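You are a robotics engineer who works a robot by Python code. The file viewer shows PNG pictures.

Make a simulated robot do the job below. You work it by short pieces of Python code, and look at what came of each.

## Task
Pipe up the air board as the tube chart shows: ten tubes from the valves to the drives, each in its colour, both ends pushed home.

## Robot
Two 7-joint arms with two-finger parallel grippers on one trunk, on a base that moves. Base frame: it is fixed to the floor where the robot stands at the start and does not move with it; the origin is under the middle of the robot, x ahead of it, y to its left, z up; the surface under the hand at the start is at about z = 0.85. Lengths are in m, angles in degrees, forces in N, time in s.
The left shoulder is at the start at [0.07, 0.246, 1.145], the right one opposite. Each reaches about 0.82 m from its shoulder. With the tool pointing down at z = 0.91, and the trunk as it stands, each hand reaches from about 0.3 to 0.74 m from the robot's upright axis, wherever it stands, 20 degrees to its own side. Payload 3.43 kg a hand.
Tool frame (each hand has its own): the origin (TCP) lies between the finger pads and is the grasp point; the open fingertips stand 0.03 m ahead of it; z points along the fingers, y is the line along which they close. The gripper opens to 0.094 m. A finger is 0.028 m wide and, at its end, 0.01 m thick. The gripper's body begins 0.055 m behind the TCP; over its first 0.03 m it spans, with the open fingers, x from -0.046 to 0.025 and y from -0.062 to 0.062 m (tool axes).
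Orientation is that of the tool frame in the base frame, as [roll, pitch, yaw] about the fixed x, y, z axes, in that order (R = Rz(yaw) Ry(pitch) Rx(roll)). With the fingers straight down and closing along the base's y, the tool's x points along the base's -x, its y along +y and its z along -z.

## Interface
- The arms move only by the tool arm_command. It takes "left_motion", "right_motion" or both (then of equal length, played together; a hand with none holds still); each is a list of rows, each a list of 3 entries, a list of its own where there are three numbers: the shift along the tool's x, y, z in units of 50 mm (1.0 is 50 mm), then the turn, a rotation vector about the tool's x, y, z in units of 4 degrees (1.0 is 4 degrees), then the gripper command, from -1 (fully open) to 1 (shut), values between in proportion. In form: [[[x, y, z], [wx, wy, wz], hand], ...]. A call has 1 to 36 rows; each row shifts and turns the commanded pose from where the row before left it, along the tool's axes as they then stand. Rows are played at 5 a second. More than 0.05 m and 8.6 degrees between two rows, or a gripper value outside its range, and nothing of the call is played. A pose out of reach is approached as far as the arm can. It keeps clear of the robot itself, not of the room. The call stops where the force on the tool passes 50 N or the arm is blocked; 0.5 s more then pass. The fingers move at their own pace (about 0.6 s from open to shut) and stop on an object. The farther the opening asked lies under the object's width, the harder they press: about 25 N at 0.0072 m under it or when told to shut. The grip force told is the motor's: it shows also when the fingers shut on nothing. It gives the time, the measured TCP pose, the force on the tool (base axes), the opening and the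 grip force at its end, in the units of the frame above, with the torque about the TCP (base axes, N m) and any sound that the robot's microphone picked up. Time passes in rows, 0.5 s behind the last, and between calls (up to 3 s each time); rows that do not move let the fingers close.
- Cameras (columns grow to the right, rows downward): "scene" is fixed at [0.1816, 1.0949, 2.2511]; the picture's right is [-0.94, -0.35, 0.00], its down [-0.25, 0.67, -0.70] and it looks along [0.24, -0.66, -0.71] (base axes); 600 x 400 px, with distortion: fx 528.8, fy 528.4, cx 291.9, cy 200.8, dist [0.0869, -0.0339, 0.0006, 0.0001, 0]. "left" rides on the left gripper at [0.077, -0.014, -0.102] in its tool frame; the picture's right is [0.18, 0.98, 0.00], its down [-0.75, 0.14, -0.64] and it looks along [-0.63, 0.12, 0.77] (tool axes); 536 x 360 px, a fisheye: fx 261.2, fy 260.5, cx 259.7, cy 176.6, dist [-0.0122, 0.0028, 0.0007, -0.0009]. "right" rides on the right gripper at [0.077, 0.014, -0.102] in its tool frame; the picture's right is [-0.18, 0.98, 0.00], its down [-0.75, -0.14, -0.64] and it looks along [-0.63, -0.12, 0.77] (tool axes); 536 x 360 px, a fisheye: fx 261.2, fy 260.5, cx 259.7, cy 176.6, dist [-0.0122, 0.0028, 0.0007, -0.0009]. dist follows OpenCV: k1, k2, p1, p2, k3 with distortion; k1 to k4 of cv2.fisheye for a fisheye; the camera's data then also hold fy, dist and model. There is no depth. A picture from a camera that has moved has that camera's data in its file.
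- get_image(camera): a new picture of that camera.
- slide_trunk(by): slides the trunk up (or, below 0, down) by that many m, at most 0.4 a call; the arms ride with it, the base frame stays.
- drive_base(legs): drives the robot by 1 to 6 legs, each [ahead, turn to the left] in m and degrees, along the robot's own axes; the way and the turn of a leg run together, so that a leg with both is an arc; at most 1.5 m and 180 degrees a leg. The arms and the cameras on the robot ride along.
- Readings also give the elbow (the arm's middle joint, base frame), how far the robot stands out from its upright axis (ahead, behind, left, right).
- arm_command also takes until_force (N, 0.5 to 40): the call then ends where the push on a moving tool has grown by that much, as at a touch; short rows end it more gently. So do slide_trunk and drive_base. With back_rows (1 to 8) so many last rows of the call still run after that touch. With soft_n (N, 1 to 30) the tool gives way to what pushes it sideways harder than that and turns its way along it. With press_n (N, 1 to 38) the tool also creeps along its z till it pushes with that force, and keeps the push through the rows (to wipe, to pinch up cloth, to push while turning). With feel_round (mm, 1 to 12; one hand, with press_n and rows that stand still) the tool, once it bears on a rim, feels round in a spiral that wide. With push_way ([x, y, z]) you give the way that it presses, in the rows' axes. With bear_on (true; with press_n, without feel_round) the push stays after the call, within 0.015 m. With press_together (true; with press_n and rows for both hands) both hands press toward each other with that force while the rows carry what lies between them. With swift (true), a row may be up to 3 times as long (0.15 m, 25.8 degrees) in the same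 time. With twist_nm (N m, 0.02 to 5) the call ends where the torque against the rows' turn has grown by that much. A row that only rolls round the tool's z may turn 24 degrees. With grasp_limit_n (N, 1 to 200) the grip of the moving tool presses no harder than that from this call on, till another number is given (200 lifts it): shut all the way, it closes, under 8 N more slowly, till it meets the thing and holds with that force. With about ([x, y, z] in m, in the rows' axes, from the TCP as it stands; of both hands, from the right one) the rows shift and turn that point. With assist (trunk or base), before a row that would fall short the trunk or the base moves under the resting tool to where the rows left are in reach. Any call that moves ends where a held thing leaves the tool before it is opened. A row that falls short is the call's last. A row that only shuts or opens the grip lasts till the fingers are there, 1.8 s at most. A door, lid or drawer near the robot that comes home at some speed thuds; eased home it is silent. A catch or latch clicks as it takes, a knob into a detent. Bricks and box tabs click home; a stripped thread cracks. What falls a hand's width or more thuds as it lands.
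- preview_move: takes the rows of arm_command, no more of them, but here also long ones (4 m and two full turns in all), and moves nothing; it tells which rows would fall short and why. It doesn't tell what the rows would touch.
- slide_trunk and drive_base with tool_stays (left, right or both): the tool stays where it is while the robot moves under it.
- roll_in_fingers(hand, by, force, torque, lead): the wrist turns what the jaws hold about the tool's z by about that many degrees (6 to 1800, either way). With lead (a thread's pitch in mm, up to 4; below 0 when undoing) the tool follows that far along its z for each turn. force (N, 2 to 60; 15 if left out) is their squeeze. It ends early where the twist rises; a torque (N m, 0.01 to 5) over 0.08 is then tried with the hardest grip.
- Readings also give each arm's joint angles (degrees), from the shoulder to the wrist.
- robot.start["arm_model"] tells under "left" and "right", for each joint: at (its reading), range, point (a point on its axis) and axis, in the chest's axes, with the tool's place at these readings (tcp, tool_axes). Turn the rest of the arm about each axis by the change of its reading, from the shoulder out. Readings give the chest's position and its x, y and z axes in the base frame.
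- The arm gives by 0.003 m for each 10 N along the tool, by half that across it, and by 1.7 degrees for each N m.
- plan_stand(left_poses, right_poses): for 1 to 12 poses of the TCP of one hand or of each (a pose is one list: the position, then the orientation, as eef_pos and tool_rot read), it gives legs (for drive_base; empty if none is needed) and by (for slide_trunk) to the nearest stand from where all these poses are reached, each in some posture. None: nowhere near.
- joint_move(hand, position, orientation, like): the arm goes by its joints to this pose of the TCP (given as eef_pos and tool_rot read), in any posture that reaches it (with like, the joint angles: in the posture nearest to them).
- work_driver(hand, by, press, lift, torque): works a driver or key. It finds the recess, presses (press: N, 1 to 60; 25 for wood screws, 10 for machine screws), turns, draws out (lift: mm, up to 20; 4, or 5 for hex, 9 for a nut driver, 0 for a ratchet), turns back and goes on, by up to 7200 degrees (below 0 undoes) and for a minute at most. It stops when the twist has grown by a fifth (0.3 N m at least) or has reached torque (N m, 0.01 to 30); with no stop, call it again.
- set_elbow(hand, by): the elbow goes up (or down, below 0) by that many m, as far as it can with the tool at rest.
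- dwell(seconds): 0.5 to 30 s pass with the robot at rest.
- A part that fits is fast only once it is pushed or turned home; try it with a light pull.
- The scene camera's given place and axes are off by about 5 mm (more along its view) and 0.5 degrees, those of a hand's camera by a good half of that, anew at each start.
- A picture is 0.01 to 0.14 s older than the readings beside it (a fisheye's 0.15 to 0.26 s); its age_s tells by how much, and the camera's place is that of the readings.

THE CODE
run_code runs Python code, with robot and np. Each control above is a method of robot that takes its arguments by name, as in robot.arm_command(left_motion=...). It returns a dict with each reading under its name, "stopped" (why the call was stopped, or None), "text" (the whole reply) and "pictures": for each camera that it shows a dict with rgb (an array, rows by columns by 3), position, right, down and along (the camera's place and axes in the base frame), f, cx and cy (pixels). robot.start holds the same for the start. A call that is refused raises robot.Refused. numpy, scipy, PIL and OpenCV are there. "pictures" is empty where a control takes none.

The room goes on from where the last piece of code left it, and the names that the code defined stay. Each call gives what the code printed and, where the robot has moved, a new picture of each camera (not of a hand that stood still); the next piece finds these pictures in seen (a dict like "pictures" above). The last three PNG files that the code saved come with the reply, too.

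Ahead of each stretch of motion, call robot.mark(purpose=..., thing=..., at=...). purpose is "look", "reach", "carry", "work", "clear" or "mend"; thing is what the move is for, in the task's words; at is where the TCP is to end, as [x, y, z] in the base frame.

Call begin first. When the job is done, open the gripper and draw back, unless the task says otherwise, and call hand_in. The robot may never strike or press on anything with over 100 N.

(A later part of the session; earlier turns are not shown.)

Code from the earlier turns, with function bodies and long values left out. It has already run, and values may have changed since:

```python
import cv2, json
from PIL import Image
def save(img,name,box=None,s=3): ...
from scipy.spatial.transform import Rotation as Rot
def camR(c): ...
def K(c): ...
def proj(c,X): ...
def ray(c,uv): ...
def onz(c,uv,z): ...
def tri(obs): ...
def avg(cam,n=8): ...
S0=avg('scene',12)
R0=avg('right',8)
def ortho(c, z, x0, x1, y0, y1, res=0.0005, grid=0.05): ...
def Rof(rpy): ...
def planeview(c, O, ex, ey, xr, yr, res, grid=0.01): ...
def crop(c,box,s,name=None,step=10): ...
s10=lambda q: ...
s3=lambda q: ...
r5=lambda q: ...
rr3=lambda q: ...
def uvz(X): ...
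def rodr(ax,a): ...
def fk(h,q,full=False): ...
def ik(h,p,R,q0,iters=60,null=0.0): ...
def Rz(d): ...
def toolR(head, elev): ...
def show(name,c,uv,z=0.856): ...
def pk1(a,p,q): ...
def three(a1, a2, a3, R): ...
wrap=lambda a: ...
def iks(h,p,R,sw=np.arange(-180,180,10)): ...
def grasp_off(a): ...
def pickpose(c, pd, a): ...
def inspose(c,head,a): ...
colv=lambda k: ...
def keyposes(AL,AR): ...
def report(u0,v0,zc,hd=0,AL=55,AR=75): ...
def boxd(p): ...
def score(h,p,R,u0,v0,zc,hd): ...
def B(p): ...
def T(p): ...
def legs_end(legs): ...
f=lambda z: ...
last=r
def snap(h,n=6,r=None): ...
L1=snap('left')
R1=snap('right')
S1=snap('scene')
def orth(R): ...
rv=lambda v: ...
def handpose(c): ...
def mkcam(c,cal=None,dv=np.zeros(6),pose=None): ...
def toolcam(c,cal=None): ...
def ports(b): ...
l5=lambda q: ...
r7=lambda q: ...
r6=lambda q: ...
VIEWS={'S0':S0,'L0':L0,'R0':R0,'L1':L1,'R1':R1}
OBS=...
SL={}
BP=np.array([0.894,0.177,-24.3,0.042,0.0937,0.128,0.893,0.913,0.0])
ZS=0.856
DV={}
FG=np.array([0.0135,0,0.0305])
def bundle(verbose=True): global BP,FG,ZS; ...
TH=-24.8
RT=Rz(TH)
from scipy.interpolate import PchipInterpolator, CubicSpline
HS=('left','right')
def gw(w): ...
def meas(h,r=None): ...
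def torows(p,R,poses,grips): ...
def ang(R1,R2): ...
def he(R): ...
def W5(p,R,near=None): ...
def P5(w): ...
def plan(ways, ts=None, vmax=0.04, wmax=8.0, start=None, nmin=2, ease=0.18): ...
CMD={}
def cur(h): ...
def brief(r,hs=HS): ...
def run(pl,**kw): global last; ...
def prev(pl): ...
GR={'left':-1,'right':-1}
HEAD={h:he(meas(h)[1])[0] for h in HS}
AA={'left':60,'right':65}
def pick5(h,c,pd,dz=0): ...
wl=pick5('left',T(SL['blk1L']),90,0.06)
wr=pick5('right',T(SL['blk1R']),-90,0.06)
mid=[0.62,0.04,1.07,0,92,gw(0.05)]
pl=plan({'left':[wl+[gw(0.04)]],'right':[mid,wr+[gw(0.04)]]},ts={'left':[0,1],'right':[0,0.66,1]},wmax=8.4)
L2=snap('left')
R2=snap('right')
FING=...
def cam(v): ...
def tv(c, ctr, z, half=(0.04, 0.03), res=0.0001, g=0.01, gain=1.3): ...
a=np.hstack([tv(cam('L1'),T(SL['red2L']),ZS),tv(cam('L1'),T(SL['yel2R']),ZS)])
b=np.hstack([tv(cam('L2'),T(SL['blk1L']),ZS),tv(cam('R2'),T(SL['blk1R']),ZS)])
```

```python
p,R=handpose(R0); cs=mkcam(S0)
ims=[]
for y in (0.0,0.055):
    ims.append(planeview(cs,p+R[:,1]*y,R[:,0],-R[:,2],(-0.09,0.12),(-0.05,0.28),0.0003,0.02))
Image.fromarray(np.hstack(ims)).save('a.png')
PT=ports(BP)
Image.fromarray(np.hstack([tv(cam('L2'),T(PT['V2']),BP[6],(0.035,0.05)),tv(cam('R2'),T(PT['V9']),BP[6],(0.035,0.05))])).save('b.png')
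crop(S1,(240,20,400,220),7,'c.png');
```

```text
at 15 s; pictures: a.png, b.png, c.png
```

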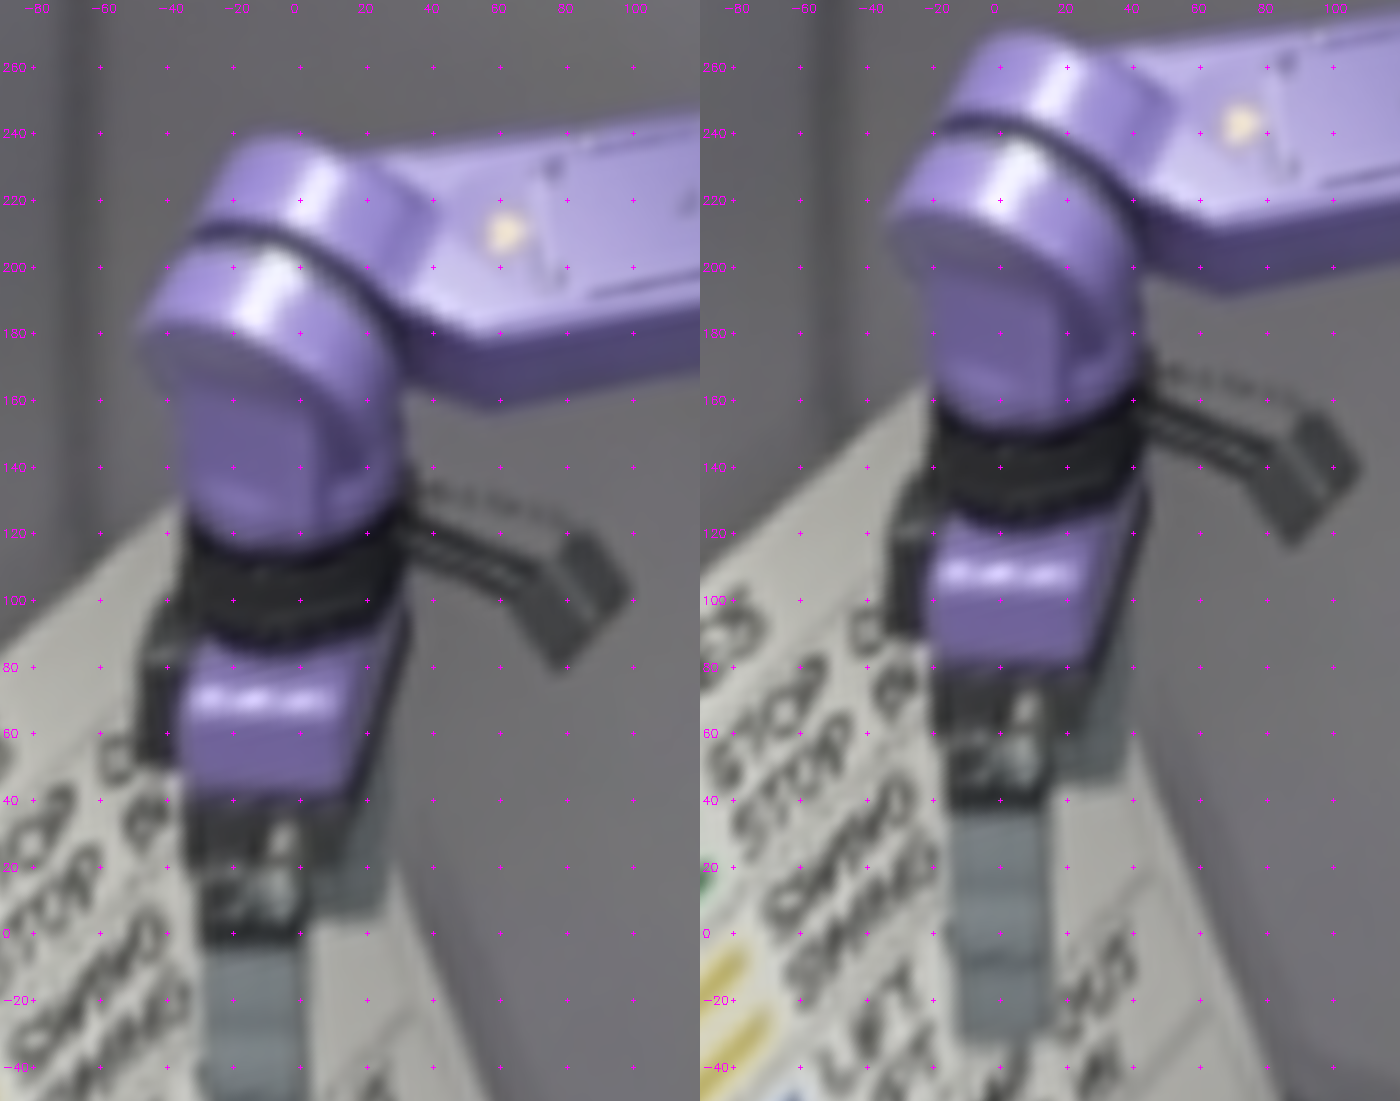

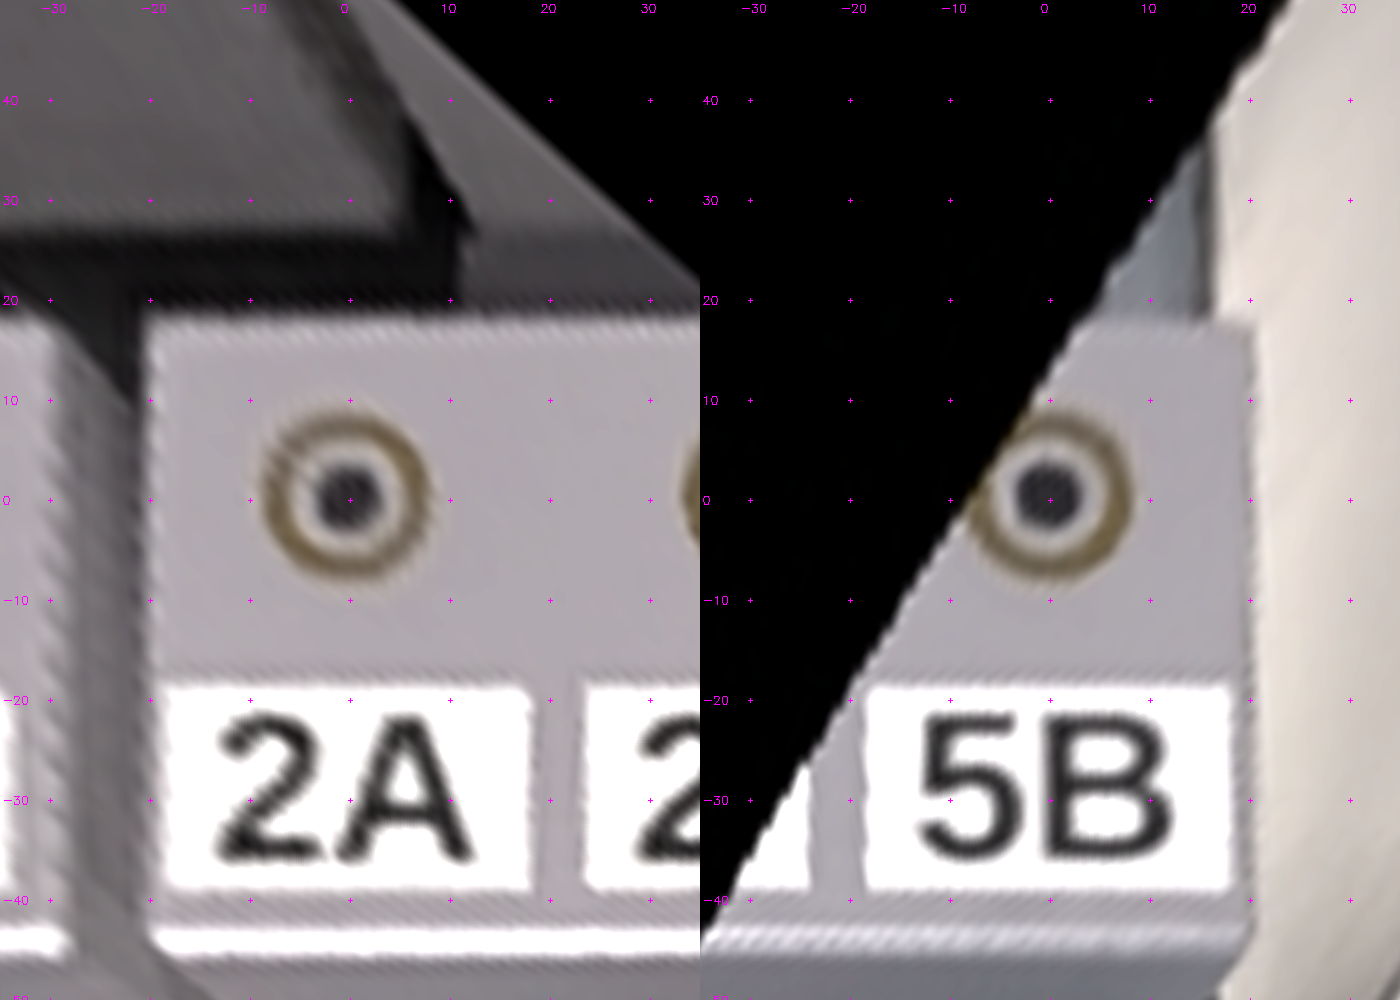

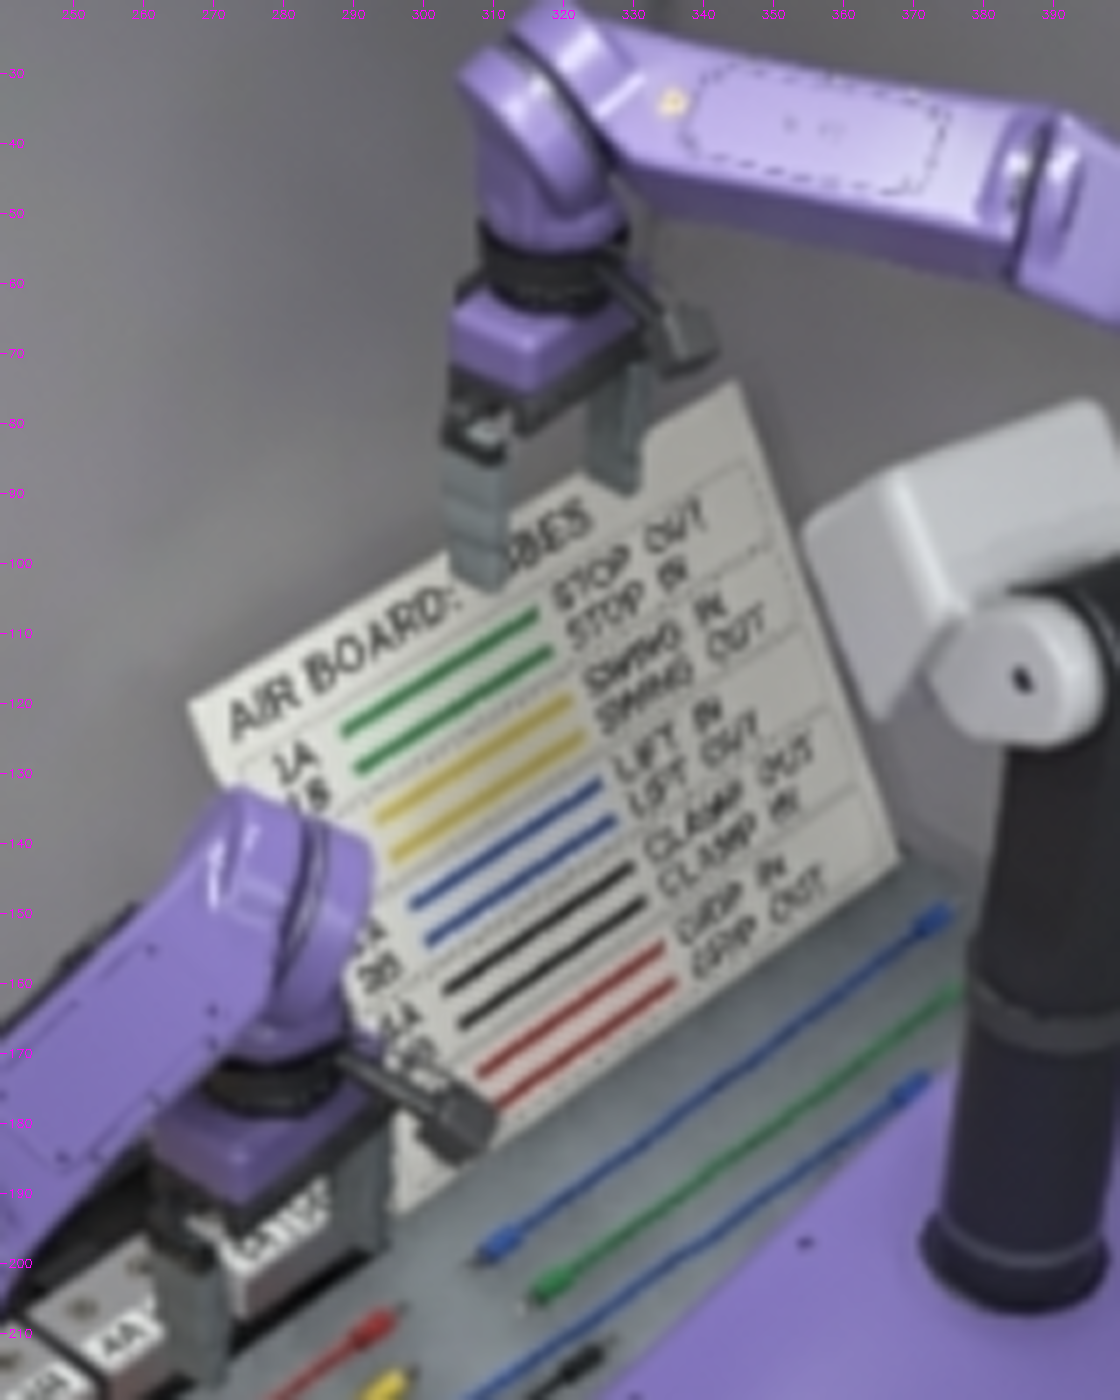

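```python
from scipy.ndimage import map_coordinates, gaussian_filter
from scipy.optimize import minimize
from scipy.spatial import ConvexHull
AA={'left':70,'right':75}
def grasp_off(a):
    r=np.radians(a); p1=0.0100-0.0274*np.sin(r)
    return p1-(0.03*np.cos(r)-0.0137*np.sin(r)), -0.0055+0.03*np.sin(r)+0.0137*np.cos(r)
def cyl(c,ctr,d,s0,s1,rad,n=40):
    a=np.cross(d,[0.123,0.456,0.88]); a/=np.linalg.norm(a); b=np.cross(d,a); t=np.linspace(0,2*np.pi,n,endpoint=False)
    ring=rad*(np.outer(np.cos(t),a)+np.outer(np.sin(t),b))
    return proj(c,ctr+d*s0+ring),proj(c,ctr+d*s1+ring)
def hull(P2,m=80):
    H=P2[ConvexHull(P2).vertices]; H=np.vstack([H,H[:1]]); L=np.r_[0,np.cumsum(np.linalg.norm(np.diff(H,axis=0),axis=1))]
    s=np.linspace(0,L[-1],m,endpoint=False); Q=np.c_[np.interp(s,L,H[:,0]),np.interp(s,L,H[:,1])]
    t=np.roll(Q,-1,0)-np.roll(Q,1,0); t/=np.linalg.norm(t,axis=1)[:,None]
    return Q,np.c_[t[:,1],-t[:,0]]
def samp(img,Q): return np.stack([map_coordinates(img[...,k],[Q[:,1],Q[:,0]],order=1,mode='nearest') for k in range(3)],1)
def colmap(c,col):
    f=c['rgb'].astype(float); R_,G_,B_=f[...,0],f[...,1],f[...,2]
    m={'blk':-f.mean(2),'red':R_-G_,'yel':(R_+G_)/2-B_,'grn':G_-R_,'blu':B_-R_}[col]
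    return gaussian_filter(m,0.5)
def edge(m,Q,N,d=0.9):
    g=map_coordinates(m,(Q-N*d).T[::-1],order=1,mode='nearest')-map_coordinates(m,(Q+N*d).T[::-1],order=1,mode='nearest')
    return np.sign(g)*np.sqrt(np.abs(g)+4)
dirv=lambda hd:RT@np.array([np.cos(np.radians(hd)),np.sin(np.radians(hd)),0])
def fit_sleeve(c,name,ctr=None,hd=None,rng=0.004):
    ctr=T(SL[name]) if ctr is None else np.array(ctr); hd=(90 if name[-1]=='L' else -90) if hd is None else hd; m=colmap(c,name[:3])
    def f(x):
        Q,N=hull(np.vstack(cyl(c,B((ctr[0]+x[0]*1e-3,ctr[1]+x[1]*1e-3,ZS)),dirv(hd+x[2]*3),-0.011,0.011,0.006))); return -edge(m,Q,N).mean()
    g=np.arange(-rng*1e3,rng*1e3+0.1,0.8); x=min(([a,b,0] for a in g for b in g),key=f)
    s=minimize(f,x,method='Nelder-Mead',options=dict(initial_simplex=np.vstack([x,np.array(x)+np.eye(3)*0.6]),xatol=0.02,fatol=1e-3)); x=s.x
    return np.array([ctr[0]+x[0]*1e-3,ctr[1]+x[1]*1e-3,ZS]),hd+x[2]*3,-s.fun
def overlay(c,curves,ctr,half=40,s=10,gam=0.7):
    x0,y0=int(np.clip(ctr[0]-half,0,536-2*half)),int(np.clip(ctr[1]-half,0,360-2*half))
    im=cv2.resize(c['rgb'][y0:y0+2*half,x0:x0+2*half],None,fx=s,fy=s,interpolation=cv2.INTER_CUBIC); im=(255*(im/255.)**gam).astype(np.uint8)
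    for Q,col in curves:
        for q in np.atleast_2d(Q): cv2.circle(im,(int((q[0]-x0+0.5)*s),int((q[1]-y0+0.5)*s)),1,col,-1)
    cv2.putText(im,'%d,%d x%d'%(x0,y0,s),(4,14),0,0.5,(255,0,255),1)
    return im
def plugcurves(c,ctr,d,col=(0,255,255)):
    a,b=cyl(c,ctr,d,-0.011,0.011,0.006); e,f=cyl(c,ctr,d,0.011,0.0255,0.003)
    return [(hull(np.vstack([a,b]))[0],col),(a,col),(hull(np.vstack([e,f]),50)[0],(255,0,255)),(proj(c,ctr+d*0.027),(0,255,0))]
FIT={}; ims=[]
for h,v,n in (('left','L2','blk1L'),('right','R2','blk1R')):
    c=cam(v); ctr,hd,sco=fit_sleeve(c,n); FIT[h]=(ctr,hd); print(n,ctr.round(4),round(hd,1),round(sco,1))
    ims.append(overlay(c,plugcurves(c,B(ctr),dirv(hd)),proj(c,B(ctr))[0],35))
Image.fromarray(np.hstack(ims)).save('a.png')
def ins5(h,port,head,dz):
    # dz: height of the stem's tip over the port
    P=T(PT[port]); p,R=inspose((P[0],P[1],P[2]+0.027+dz),head,AA[h]); return [p[0],p[1],p[2],head,90-AA[h]]
gl=pick5('left',FIT['left'][0],90); gr=pick5('right',FIT['right'][0],-90); print(np.round(gl,4),np.round(gr,4))
print(np.round(ins5('left','D9',-38,0.02),4),np.round(ins5('right','V6',5,0.02),4))
for h in HS: CMD[h]=(cam({'left':'L2','right':'R2'}[h])['P'],cam({'left':'L2','right':'R2'}[h])['R'])
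wl_=[gl+[0],[0.575,0.425,0.95,-90,98,1],[0.66,0.38,1.02,-70,45,1],[0.80,0.22,1.0,-42,20,1],ins5('left','D9',-38,0.02)+[1]]
wr_=[gr+[0],[0.57,0.11,0.95,90,93,1],[0.58,0.12,1.0,65,42,1],[0.63,0.12,0.98,25,15,1],[0.66,0.13,0.96,10,15,1]]
pl=plan({'left':wl_,'right':wr_},vmax=0.05,wmax=8.5); prev(pl)
```

```text
blk1L [0.5675 0.4493 0.8547] 89.7 6.1
blk1R [0.5636 0.0802 0.8547] -91.0 5.6
[  0.5675   0.4362   0.8821 -90.     110.    ] [  0.5636   0.0912   0.8817  90.     105.    ]
[  0.8598   0.1352   0.9686 -38.      20.    ] [ 0.7242  0.2526  0.9463  5.     15.    ]
20 right hand would fall short: row 13, 14, 15 (row 13: joint 4 at its end (1 is at the shoulder); short by 0.006 m and 9.0 degrees; another posture of the arm reaches the last pose; with assist the robot looks for a place from which the rows are in reach)
at 15 s; pictures: scene, a.png
```

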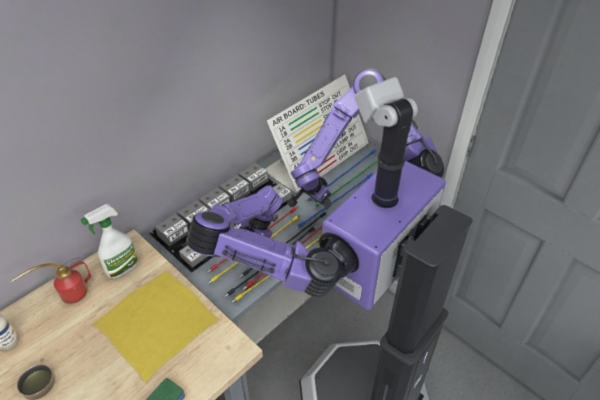

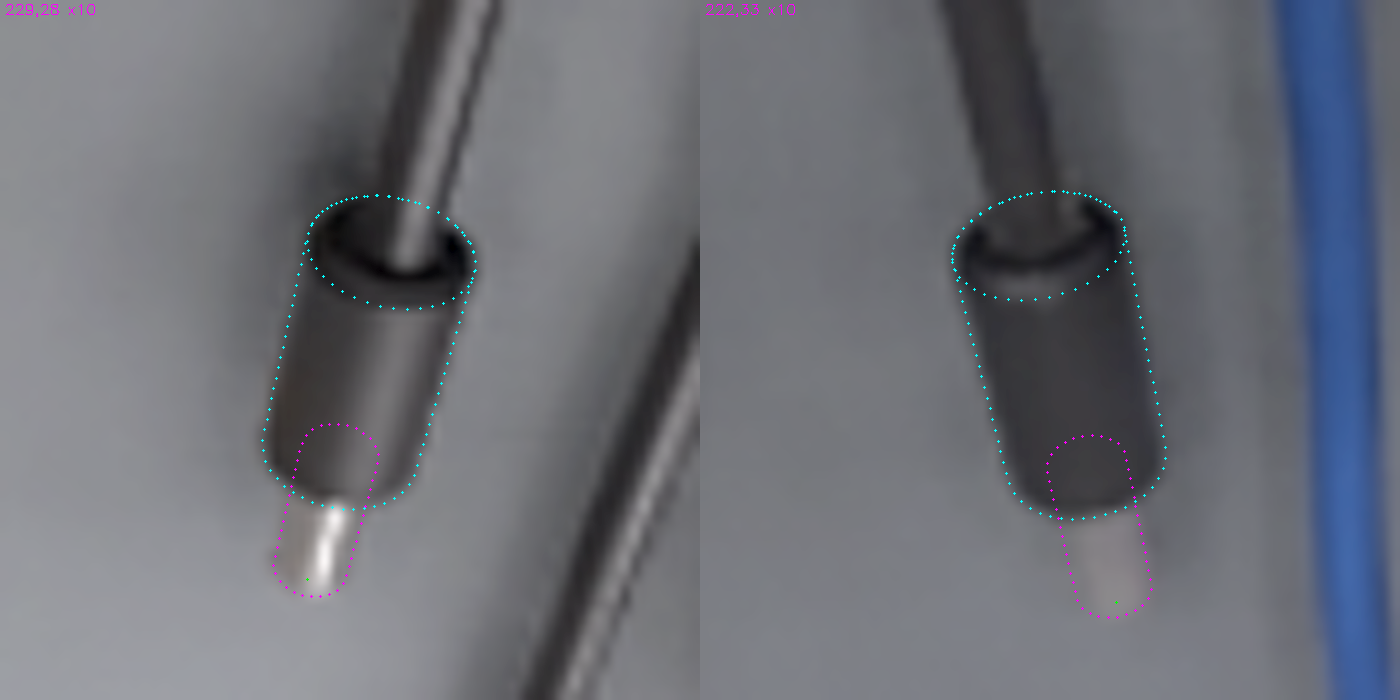

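```python
def up(w,dz,du=0,dv=0): return [w[0]+du,w[1]+dv,w[2]+dz,w[3],w[4]]
g=gw(0.020)
pl=plan({'left':[up(gl,0.025)+[g],up(gl,0.003)+[g]],'right':[up(gr,0.025)+[g],up(gr,0.003)+[g]]},vmax=0.012,wmax=3)
robot.mark(purpose='reach',thing='black tube',at=[float(x) for x in B(gl[:3])])
r=run(pl)
L3=snap('left'); R3=snap('right'); VIEWS['L3']=L3; VIEWS['R3']=R3
ims=[]
for h,v in (('left','L3'),('right','R3')):
    c=cam(v); ctr,hd=FIT[h]; print(T(c['P']).round(4))
    w=VIEWS[v]['w']; tc=toolcam(VIEWS[v])
    fing=[(proj(tc,[[sx*FG[0],sy*(w/2+FG[1]),FG[2]] for sx in(1,-1) for sy in (1,-1)]),(255,255,0))]
    ims.append(overlay(c,plugcurves(c,B(ctr),dirv(hd))+fing,proj(c,B(ctr))[0],50,8))
Image.fromarray(np.hstack(ims)).save('a.png')
```

```text
left [0.5677 0.4369 0.8865] [-89.7 110.2] err [0.2 0.7 1.4] mm 0.4 deg F [ 0.8  0.2 -0.1] w 0.0202 0.0 [ 99  36  57 116  49  98 -44] elb [0.46 0.64 1.22]
right [0.564  0.09   0.8867] [ 90. 105.] err [ 0.4 -1.3  2. ] mm 0.2 deg F [-0.4 -2.3  7.8] w 0.0201 0.2 [121  21  36 122  79  66 -19] elb [ 0.53 -0.08  1.32]
t 16.8 stopped None ["left joints allow a turn about the tool's z of: [140.0, -280.0]", "right joints allow a turn about the tool's z of: [260.0, -150.0]"]
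[0.5678 0.4367 0.8861]
[0.5639 0.0905 0.8873]
at 17 s; pictures: scene, right, left, a.png
```

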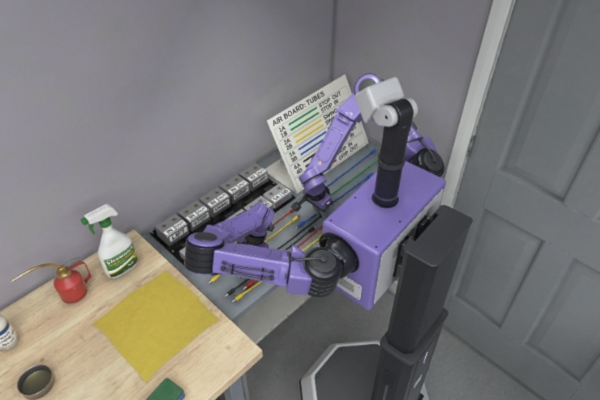

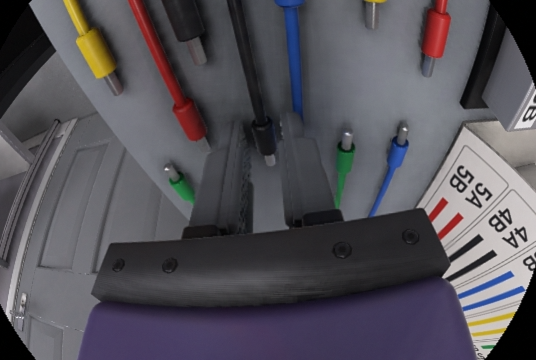

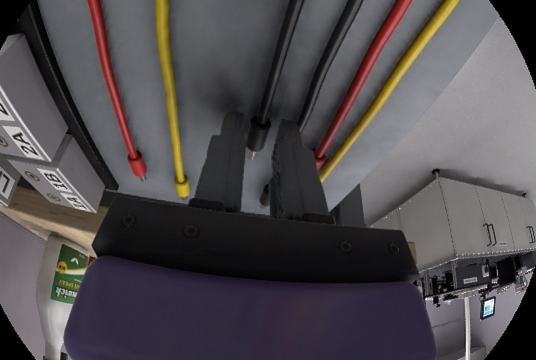

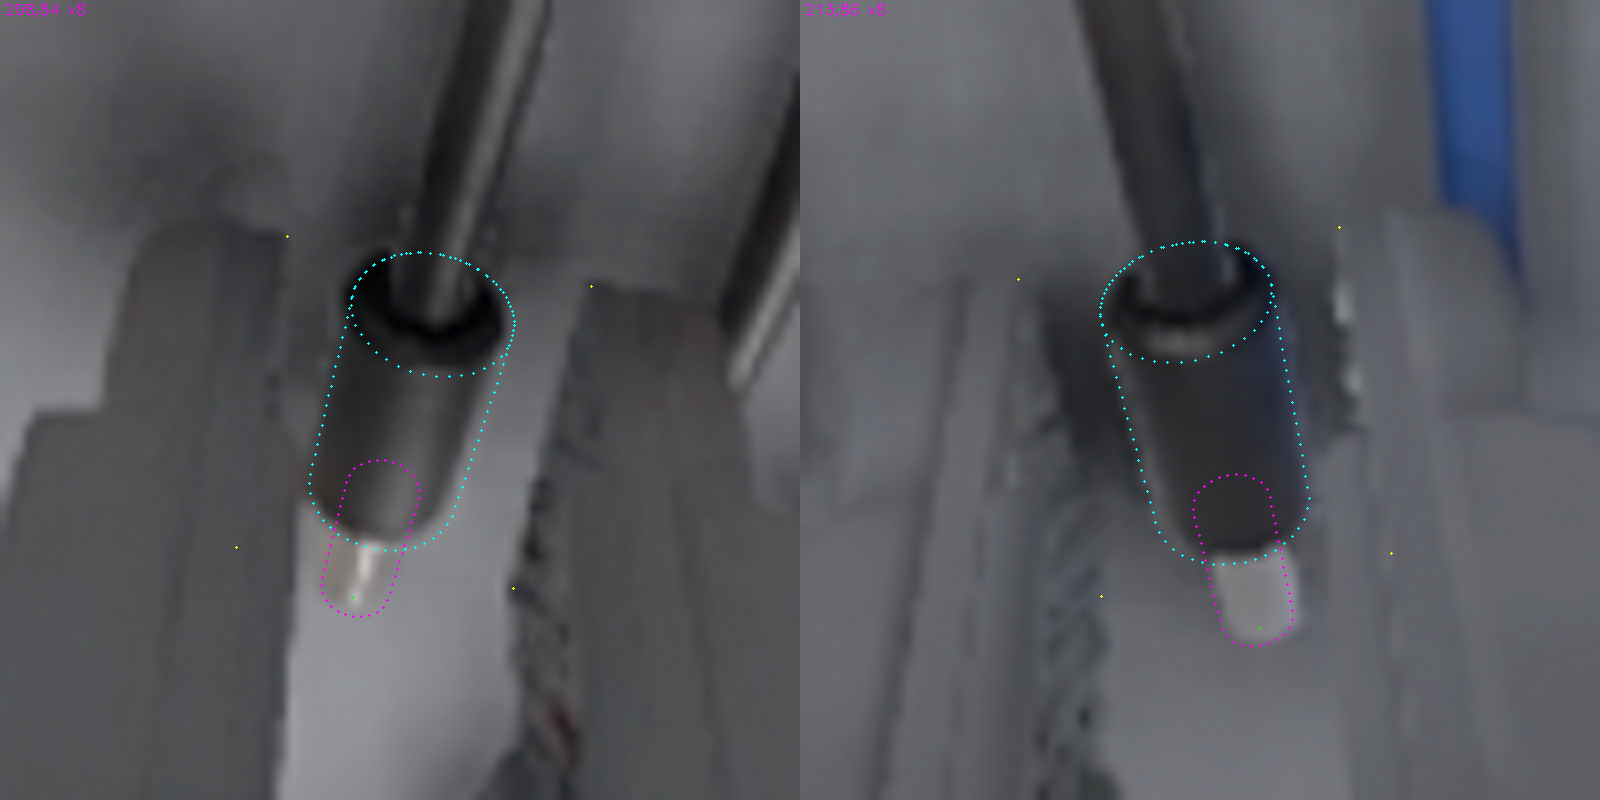

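```python
g=gw(0.016)
robot.mark(purpose='reach',thing='black tube',at=[float(x) for x in B(gr[:3])])
pl=plan({'left':[up(gl,0.003,0.001)+[g],up(gl,0.003,0.001)+[g],up(gl,0.001,0.001)+[g]],'right':[up(gr,0.006,-0.0005)+[g],up(gr,0.006,-0.002)+[g],up(gr,0.001,-0.002)+[g]]},vmax=0.0025,wmax=3,nmin=5,ease=0)
print(len(pl['left']['rows']))
r=run(pl)
L3=snap('left'); R3=snap('right'); VIEWS['L3']=L3; VIEWS['R3']=R3
for v in ('L3','R3'): print(T(cam(v)['P']).round(4))
```

```text
5
left [0.5672 0.4358 0.8838] [-89.7 110.2] err [-1.3 -0.4  0.7] mm 0.4 deg F [ 0.1 -0.4  0.1] w 0.0163 0.0 [ 99  36  57 116  49  98 -44] elb [0.46 0.65 1.22]
right [0.5629 0.0898 0.8875] [ 89.8 104.7] err [ 1.4 -1.4  4.8] mm 0.5 deg F [ 2.9 -2.9 13.4] w 0.0164 1.7 [121  21  36 122  79  65 -18] elb [ 0.53 -0.08  1.32]
t 18.1 stopped None ["left joints allow a turn about the tool's z of: [140.0, -280.0]", "right joints allow a turn about the tool's z of: [260.0, -150.0]"]
[0.5673 0.4355 0.8837]
[0.5623 0.0901 0.8872]
at 18 s; pictures: scene, right, left
```

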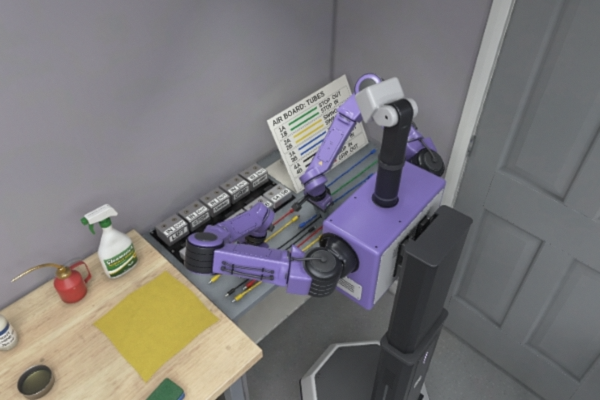

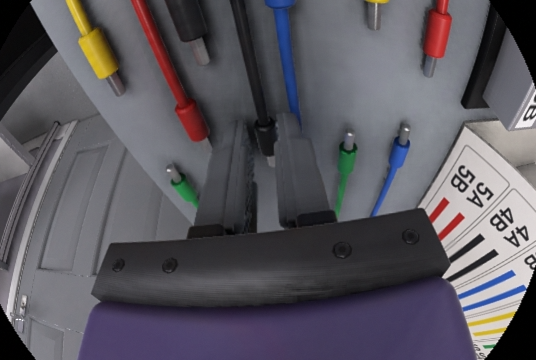

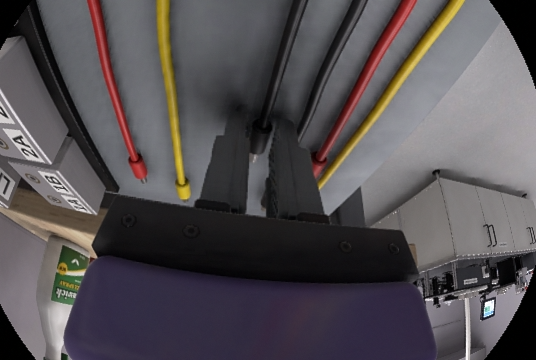

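```python
c=cam('R3'); a=tv(c,FIT['right'][0],0.852,(0.05,0.04),0.000125,0.01,1.6); b=tv(cam('R2'),FIT['right'][0],0.852,(0.05,0.04),0.000125,0.01,1.6)
Image.fromarray(np.hstack([b,a])).save('a.png')
crop(R3,(190,70,350,230),8,'b.png');
```

```text
at 18 s; pictures: a.png, b.png
```

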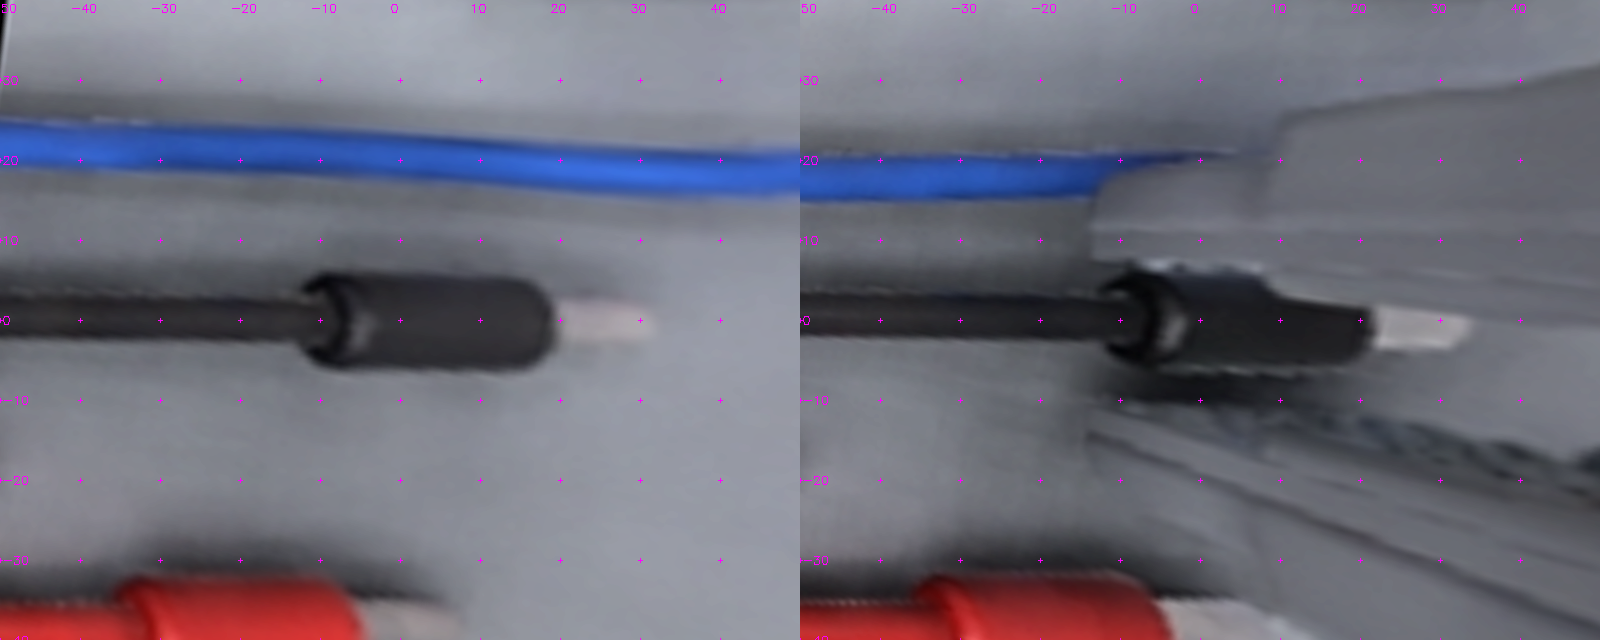

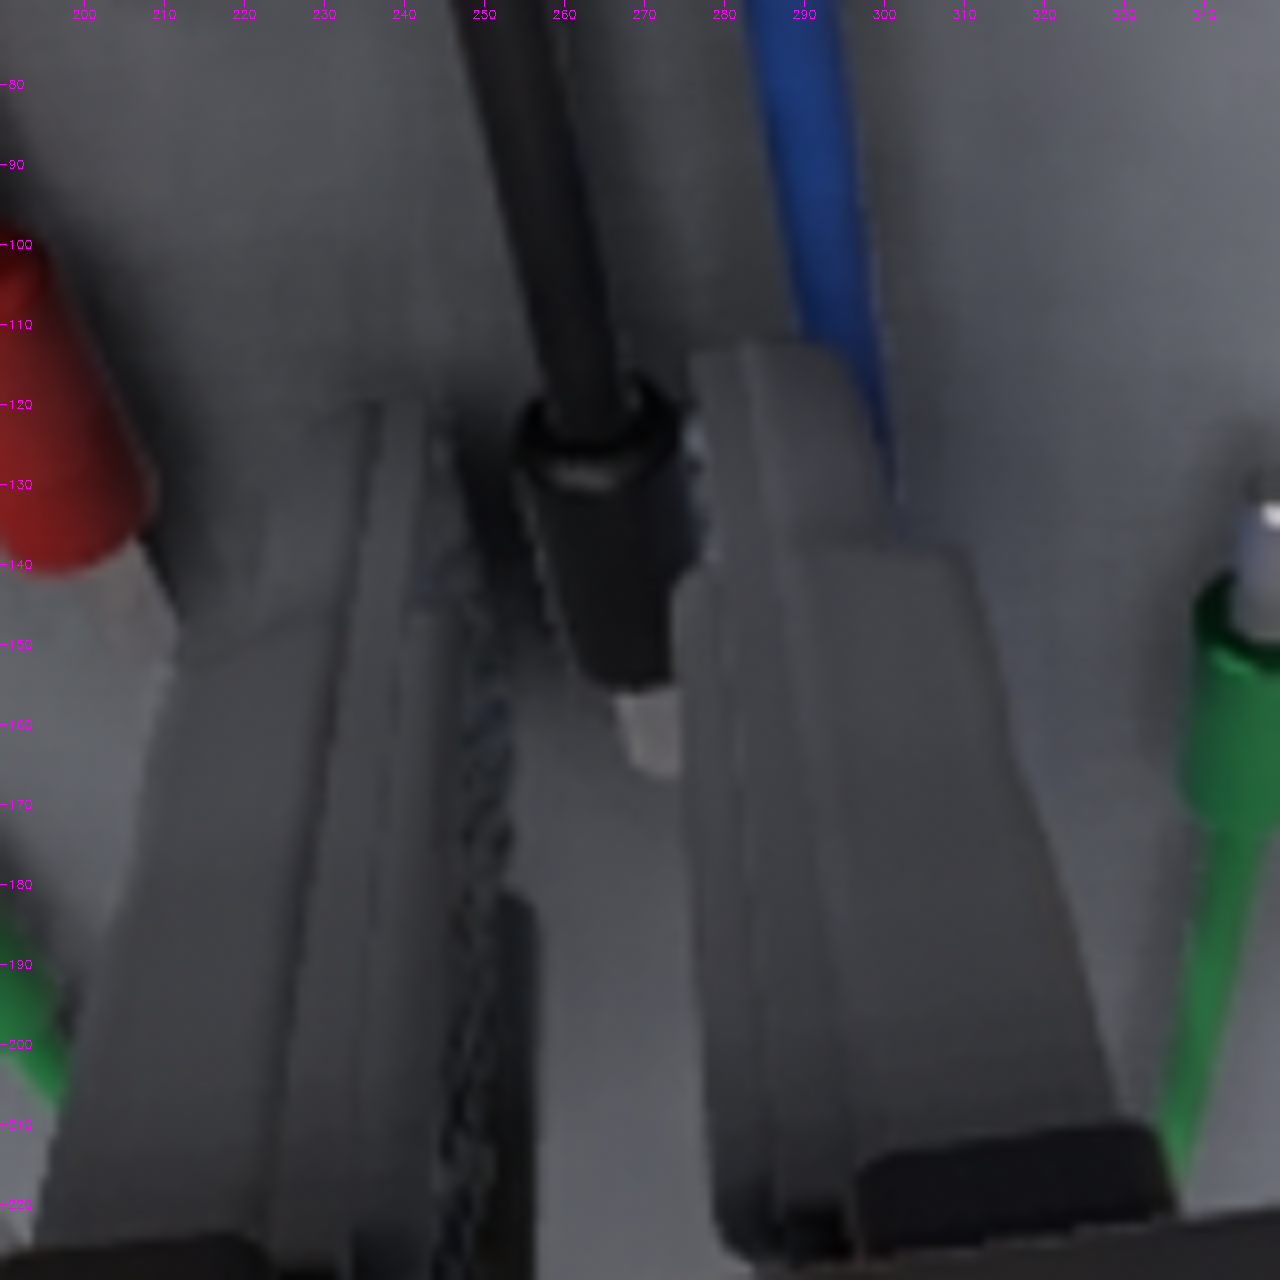

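```python
def steps(ways):
    # explicit rows: hand -> list of [u,v,z,head,elev,grip]
    out={}
    for h,wl in ways.items():
        poses=[P5(w) for w in wl]; out[h]=dict(rows=torows(*cur(h),poses,[w[5] for w in wl]),poses=poses,head=wl[-1][3],g=wl[-1][5])
    return out
g=gw(0.016)
robot.mark(purpose='mend',thing='black tube',at=[float(x) for x in B(up(gr,0,-0.006)[:3])])
r=run(steps({'right':[up(gr,0.008,-0.001)+[g],up(gr,0.008,-0.002)+[g],up(gr,0.008,-0.0065)+[g],up(gr,0.007,-0.0065)+[g]]}))
r=run(steps({'right':[up(gr,z,-0.0065)+[g] for z in (0.004,0.002,0.001,0,-0.001,-0.002)]}),until_force=2.5)
R3=snap('right'); VIEWS['R3']=R3; print(T(cam('R3')['P']).round(4))
crop(R3,(190,70,350,230),6,'b.png');
```

```text
right [0.5566 0.0913 0.8889] [ 90.  104.8] err [-0.4  0.1  0.2] mm 0.2 deg F [-0.2 -0.5 -0.6] w 0.0158 0.0 [121  22  36 123  79  66 -18] elb [ 0.52 -0.09  1.32]
t 19.2 stopped None ["right joints allow a turn about the tool's z of: [260.0, -150.0]"]
right [0.5593 0.0906 0.8833] [ 89.8 104.7]  F [0.2 0.3 0.3] w 0.0158 0.1 [120  21  36 123  78  65 -18] elb [ 0.53 -0.08  1.32]
t 21.0 stopped stopped in row 6 (right hand): the force on the tool changed by as much as was asked; the commanded pose now lies on the row's line, as far along as the tool got ["right joints allow a turn about the tool's z of: [260.0, -150.0]", "stopped in row 6 (right hand): the force on the tool changed by as much as was asked; the commanded pose now lies on the row's line, as far along as the tool got"]
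[0.5585 0.0911 0.8821]
at 21 s; pictures: scene, right, b.png
```

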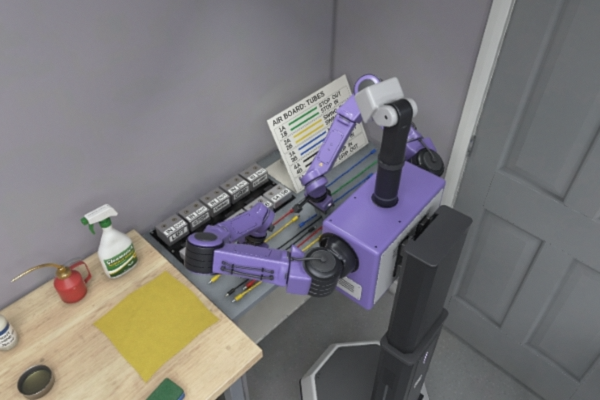

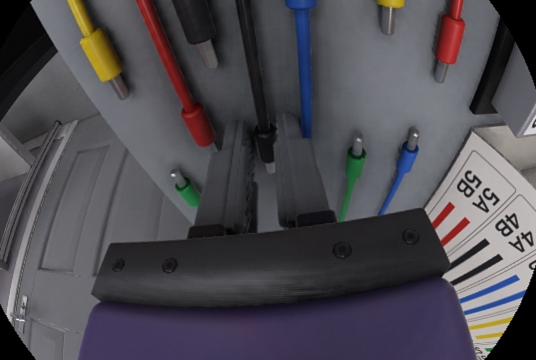

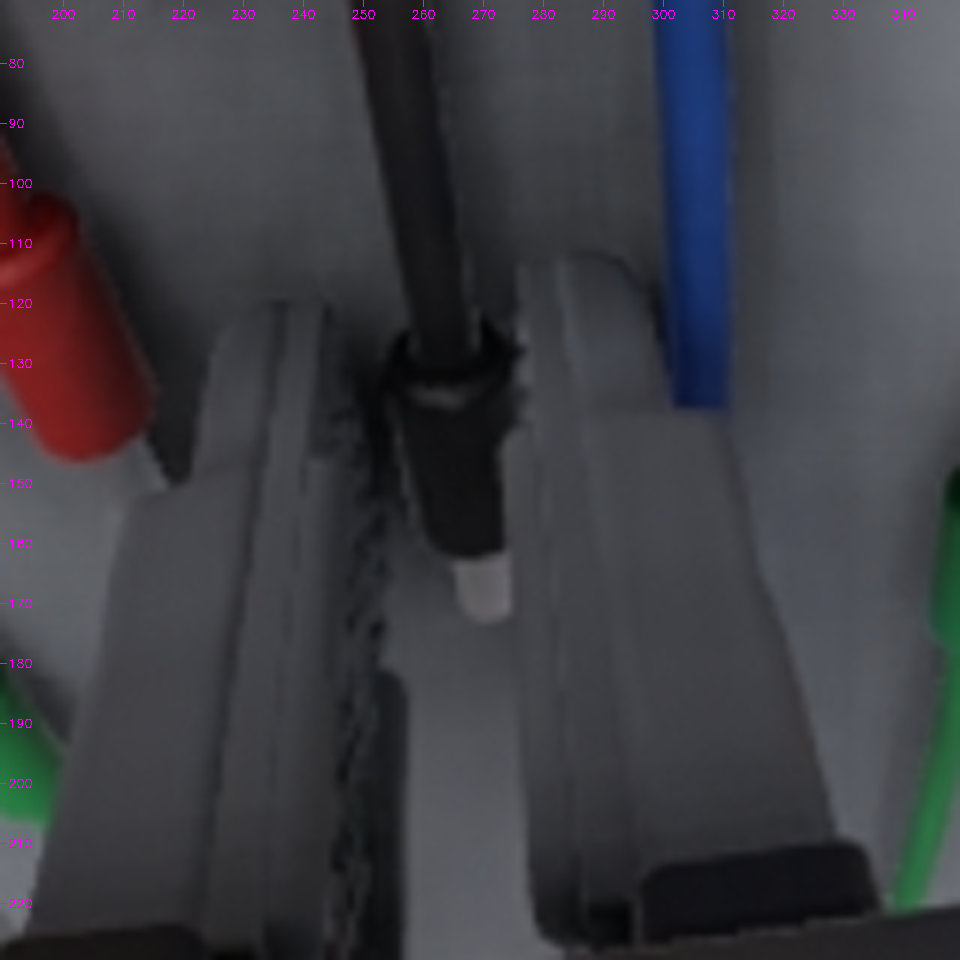

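```python
CMD['right']=P5(up(gr,0.0003,-0.0065))
robot.mark(purpose='reach',thing='black tube',at=[float(x) for x in B(gl[:3])])
r=run(steps({'left':[up(gl,-0.0008,0.001)+[g]]+[up(gl,-0.0008,0.001)+[1]]*2,'right':[up(gr,-0.0002,-0.0065)+[g]]+[up(gr,-0.0002,-0.0065)+[1]]*2}))
L4=snap('left'); R4=snap('right')
def inhand0(h):
    p,R=pickpose((0,0,0),0,AA[h]); return R.T@(-p),R.T@np.array([1.,0,0])
def show_inhand(cs,IH=None,name='a.png'):
    ims=[]
    for c in cs:
        h=c['hand']; tc=toolcam(c); ctr,d=IH[h] if IH else inhand0(h)
        ims.append(overlay(tc,plugcurves(tc,ctr,d),proj(tc,ctr)[0],40,10))
    Image.fromarray(np.hstack(ims)).save(name)
show_inhand([L4,R4]); print(inhand0('left'),inhand0('right'))
print(T(mkcam(L4)['P']).round(4),T(mkcam(R4)['P']).round(4))
```

```text
left [0.5691 0.4378 0.8816] [-89.6 110.1] err [0.6 1.6 0.3] mm 0.4 deg F [0.3 0.3 0.8] w 0.011 25.0 [ 99  36  57 116  49  97 -43] elb [0.46 0.65 1.22]
right [0.5594 0.0908 0.8833] [ 89.8 104.7] err [ 2.3 -0.4  1.8] mm 0.4 deg F [-0.  -0.7  4.1] w 0.0112 24.4 [120  21  36 123  78  65 -18] elb [ 0.53 -0.08  1.32]
t 21.8 stopped None ["left joints allow a turn about the tool's z of: [140.0, -280.0]", "right joints allow a turn about the tool's z of: [260.0, -150.0]"]
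(array([-0.00297899,  0.        ,  0.03021768]), array([-0.93969262,  0.        ,  0.34202014])) (array([-0.00362879,  0.        ,  0.02894922]), array([-0.96592583,  0.        ,  0.25881905]))
[0.5689 0.437  0.8826] [0.5586 0.0912 0.8821]
at 22 s; pictures: scene, right, left, a.png
```

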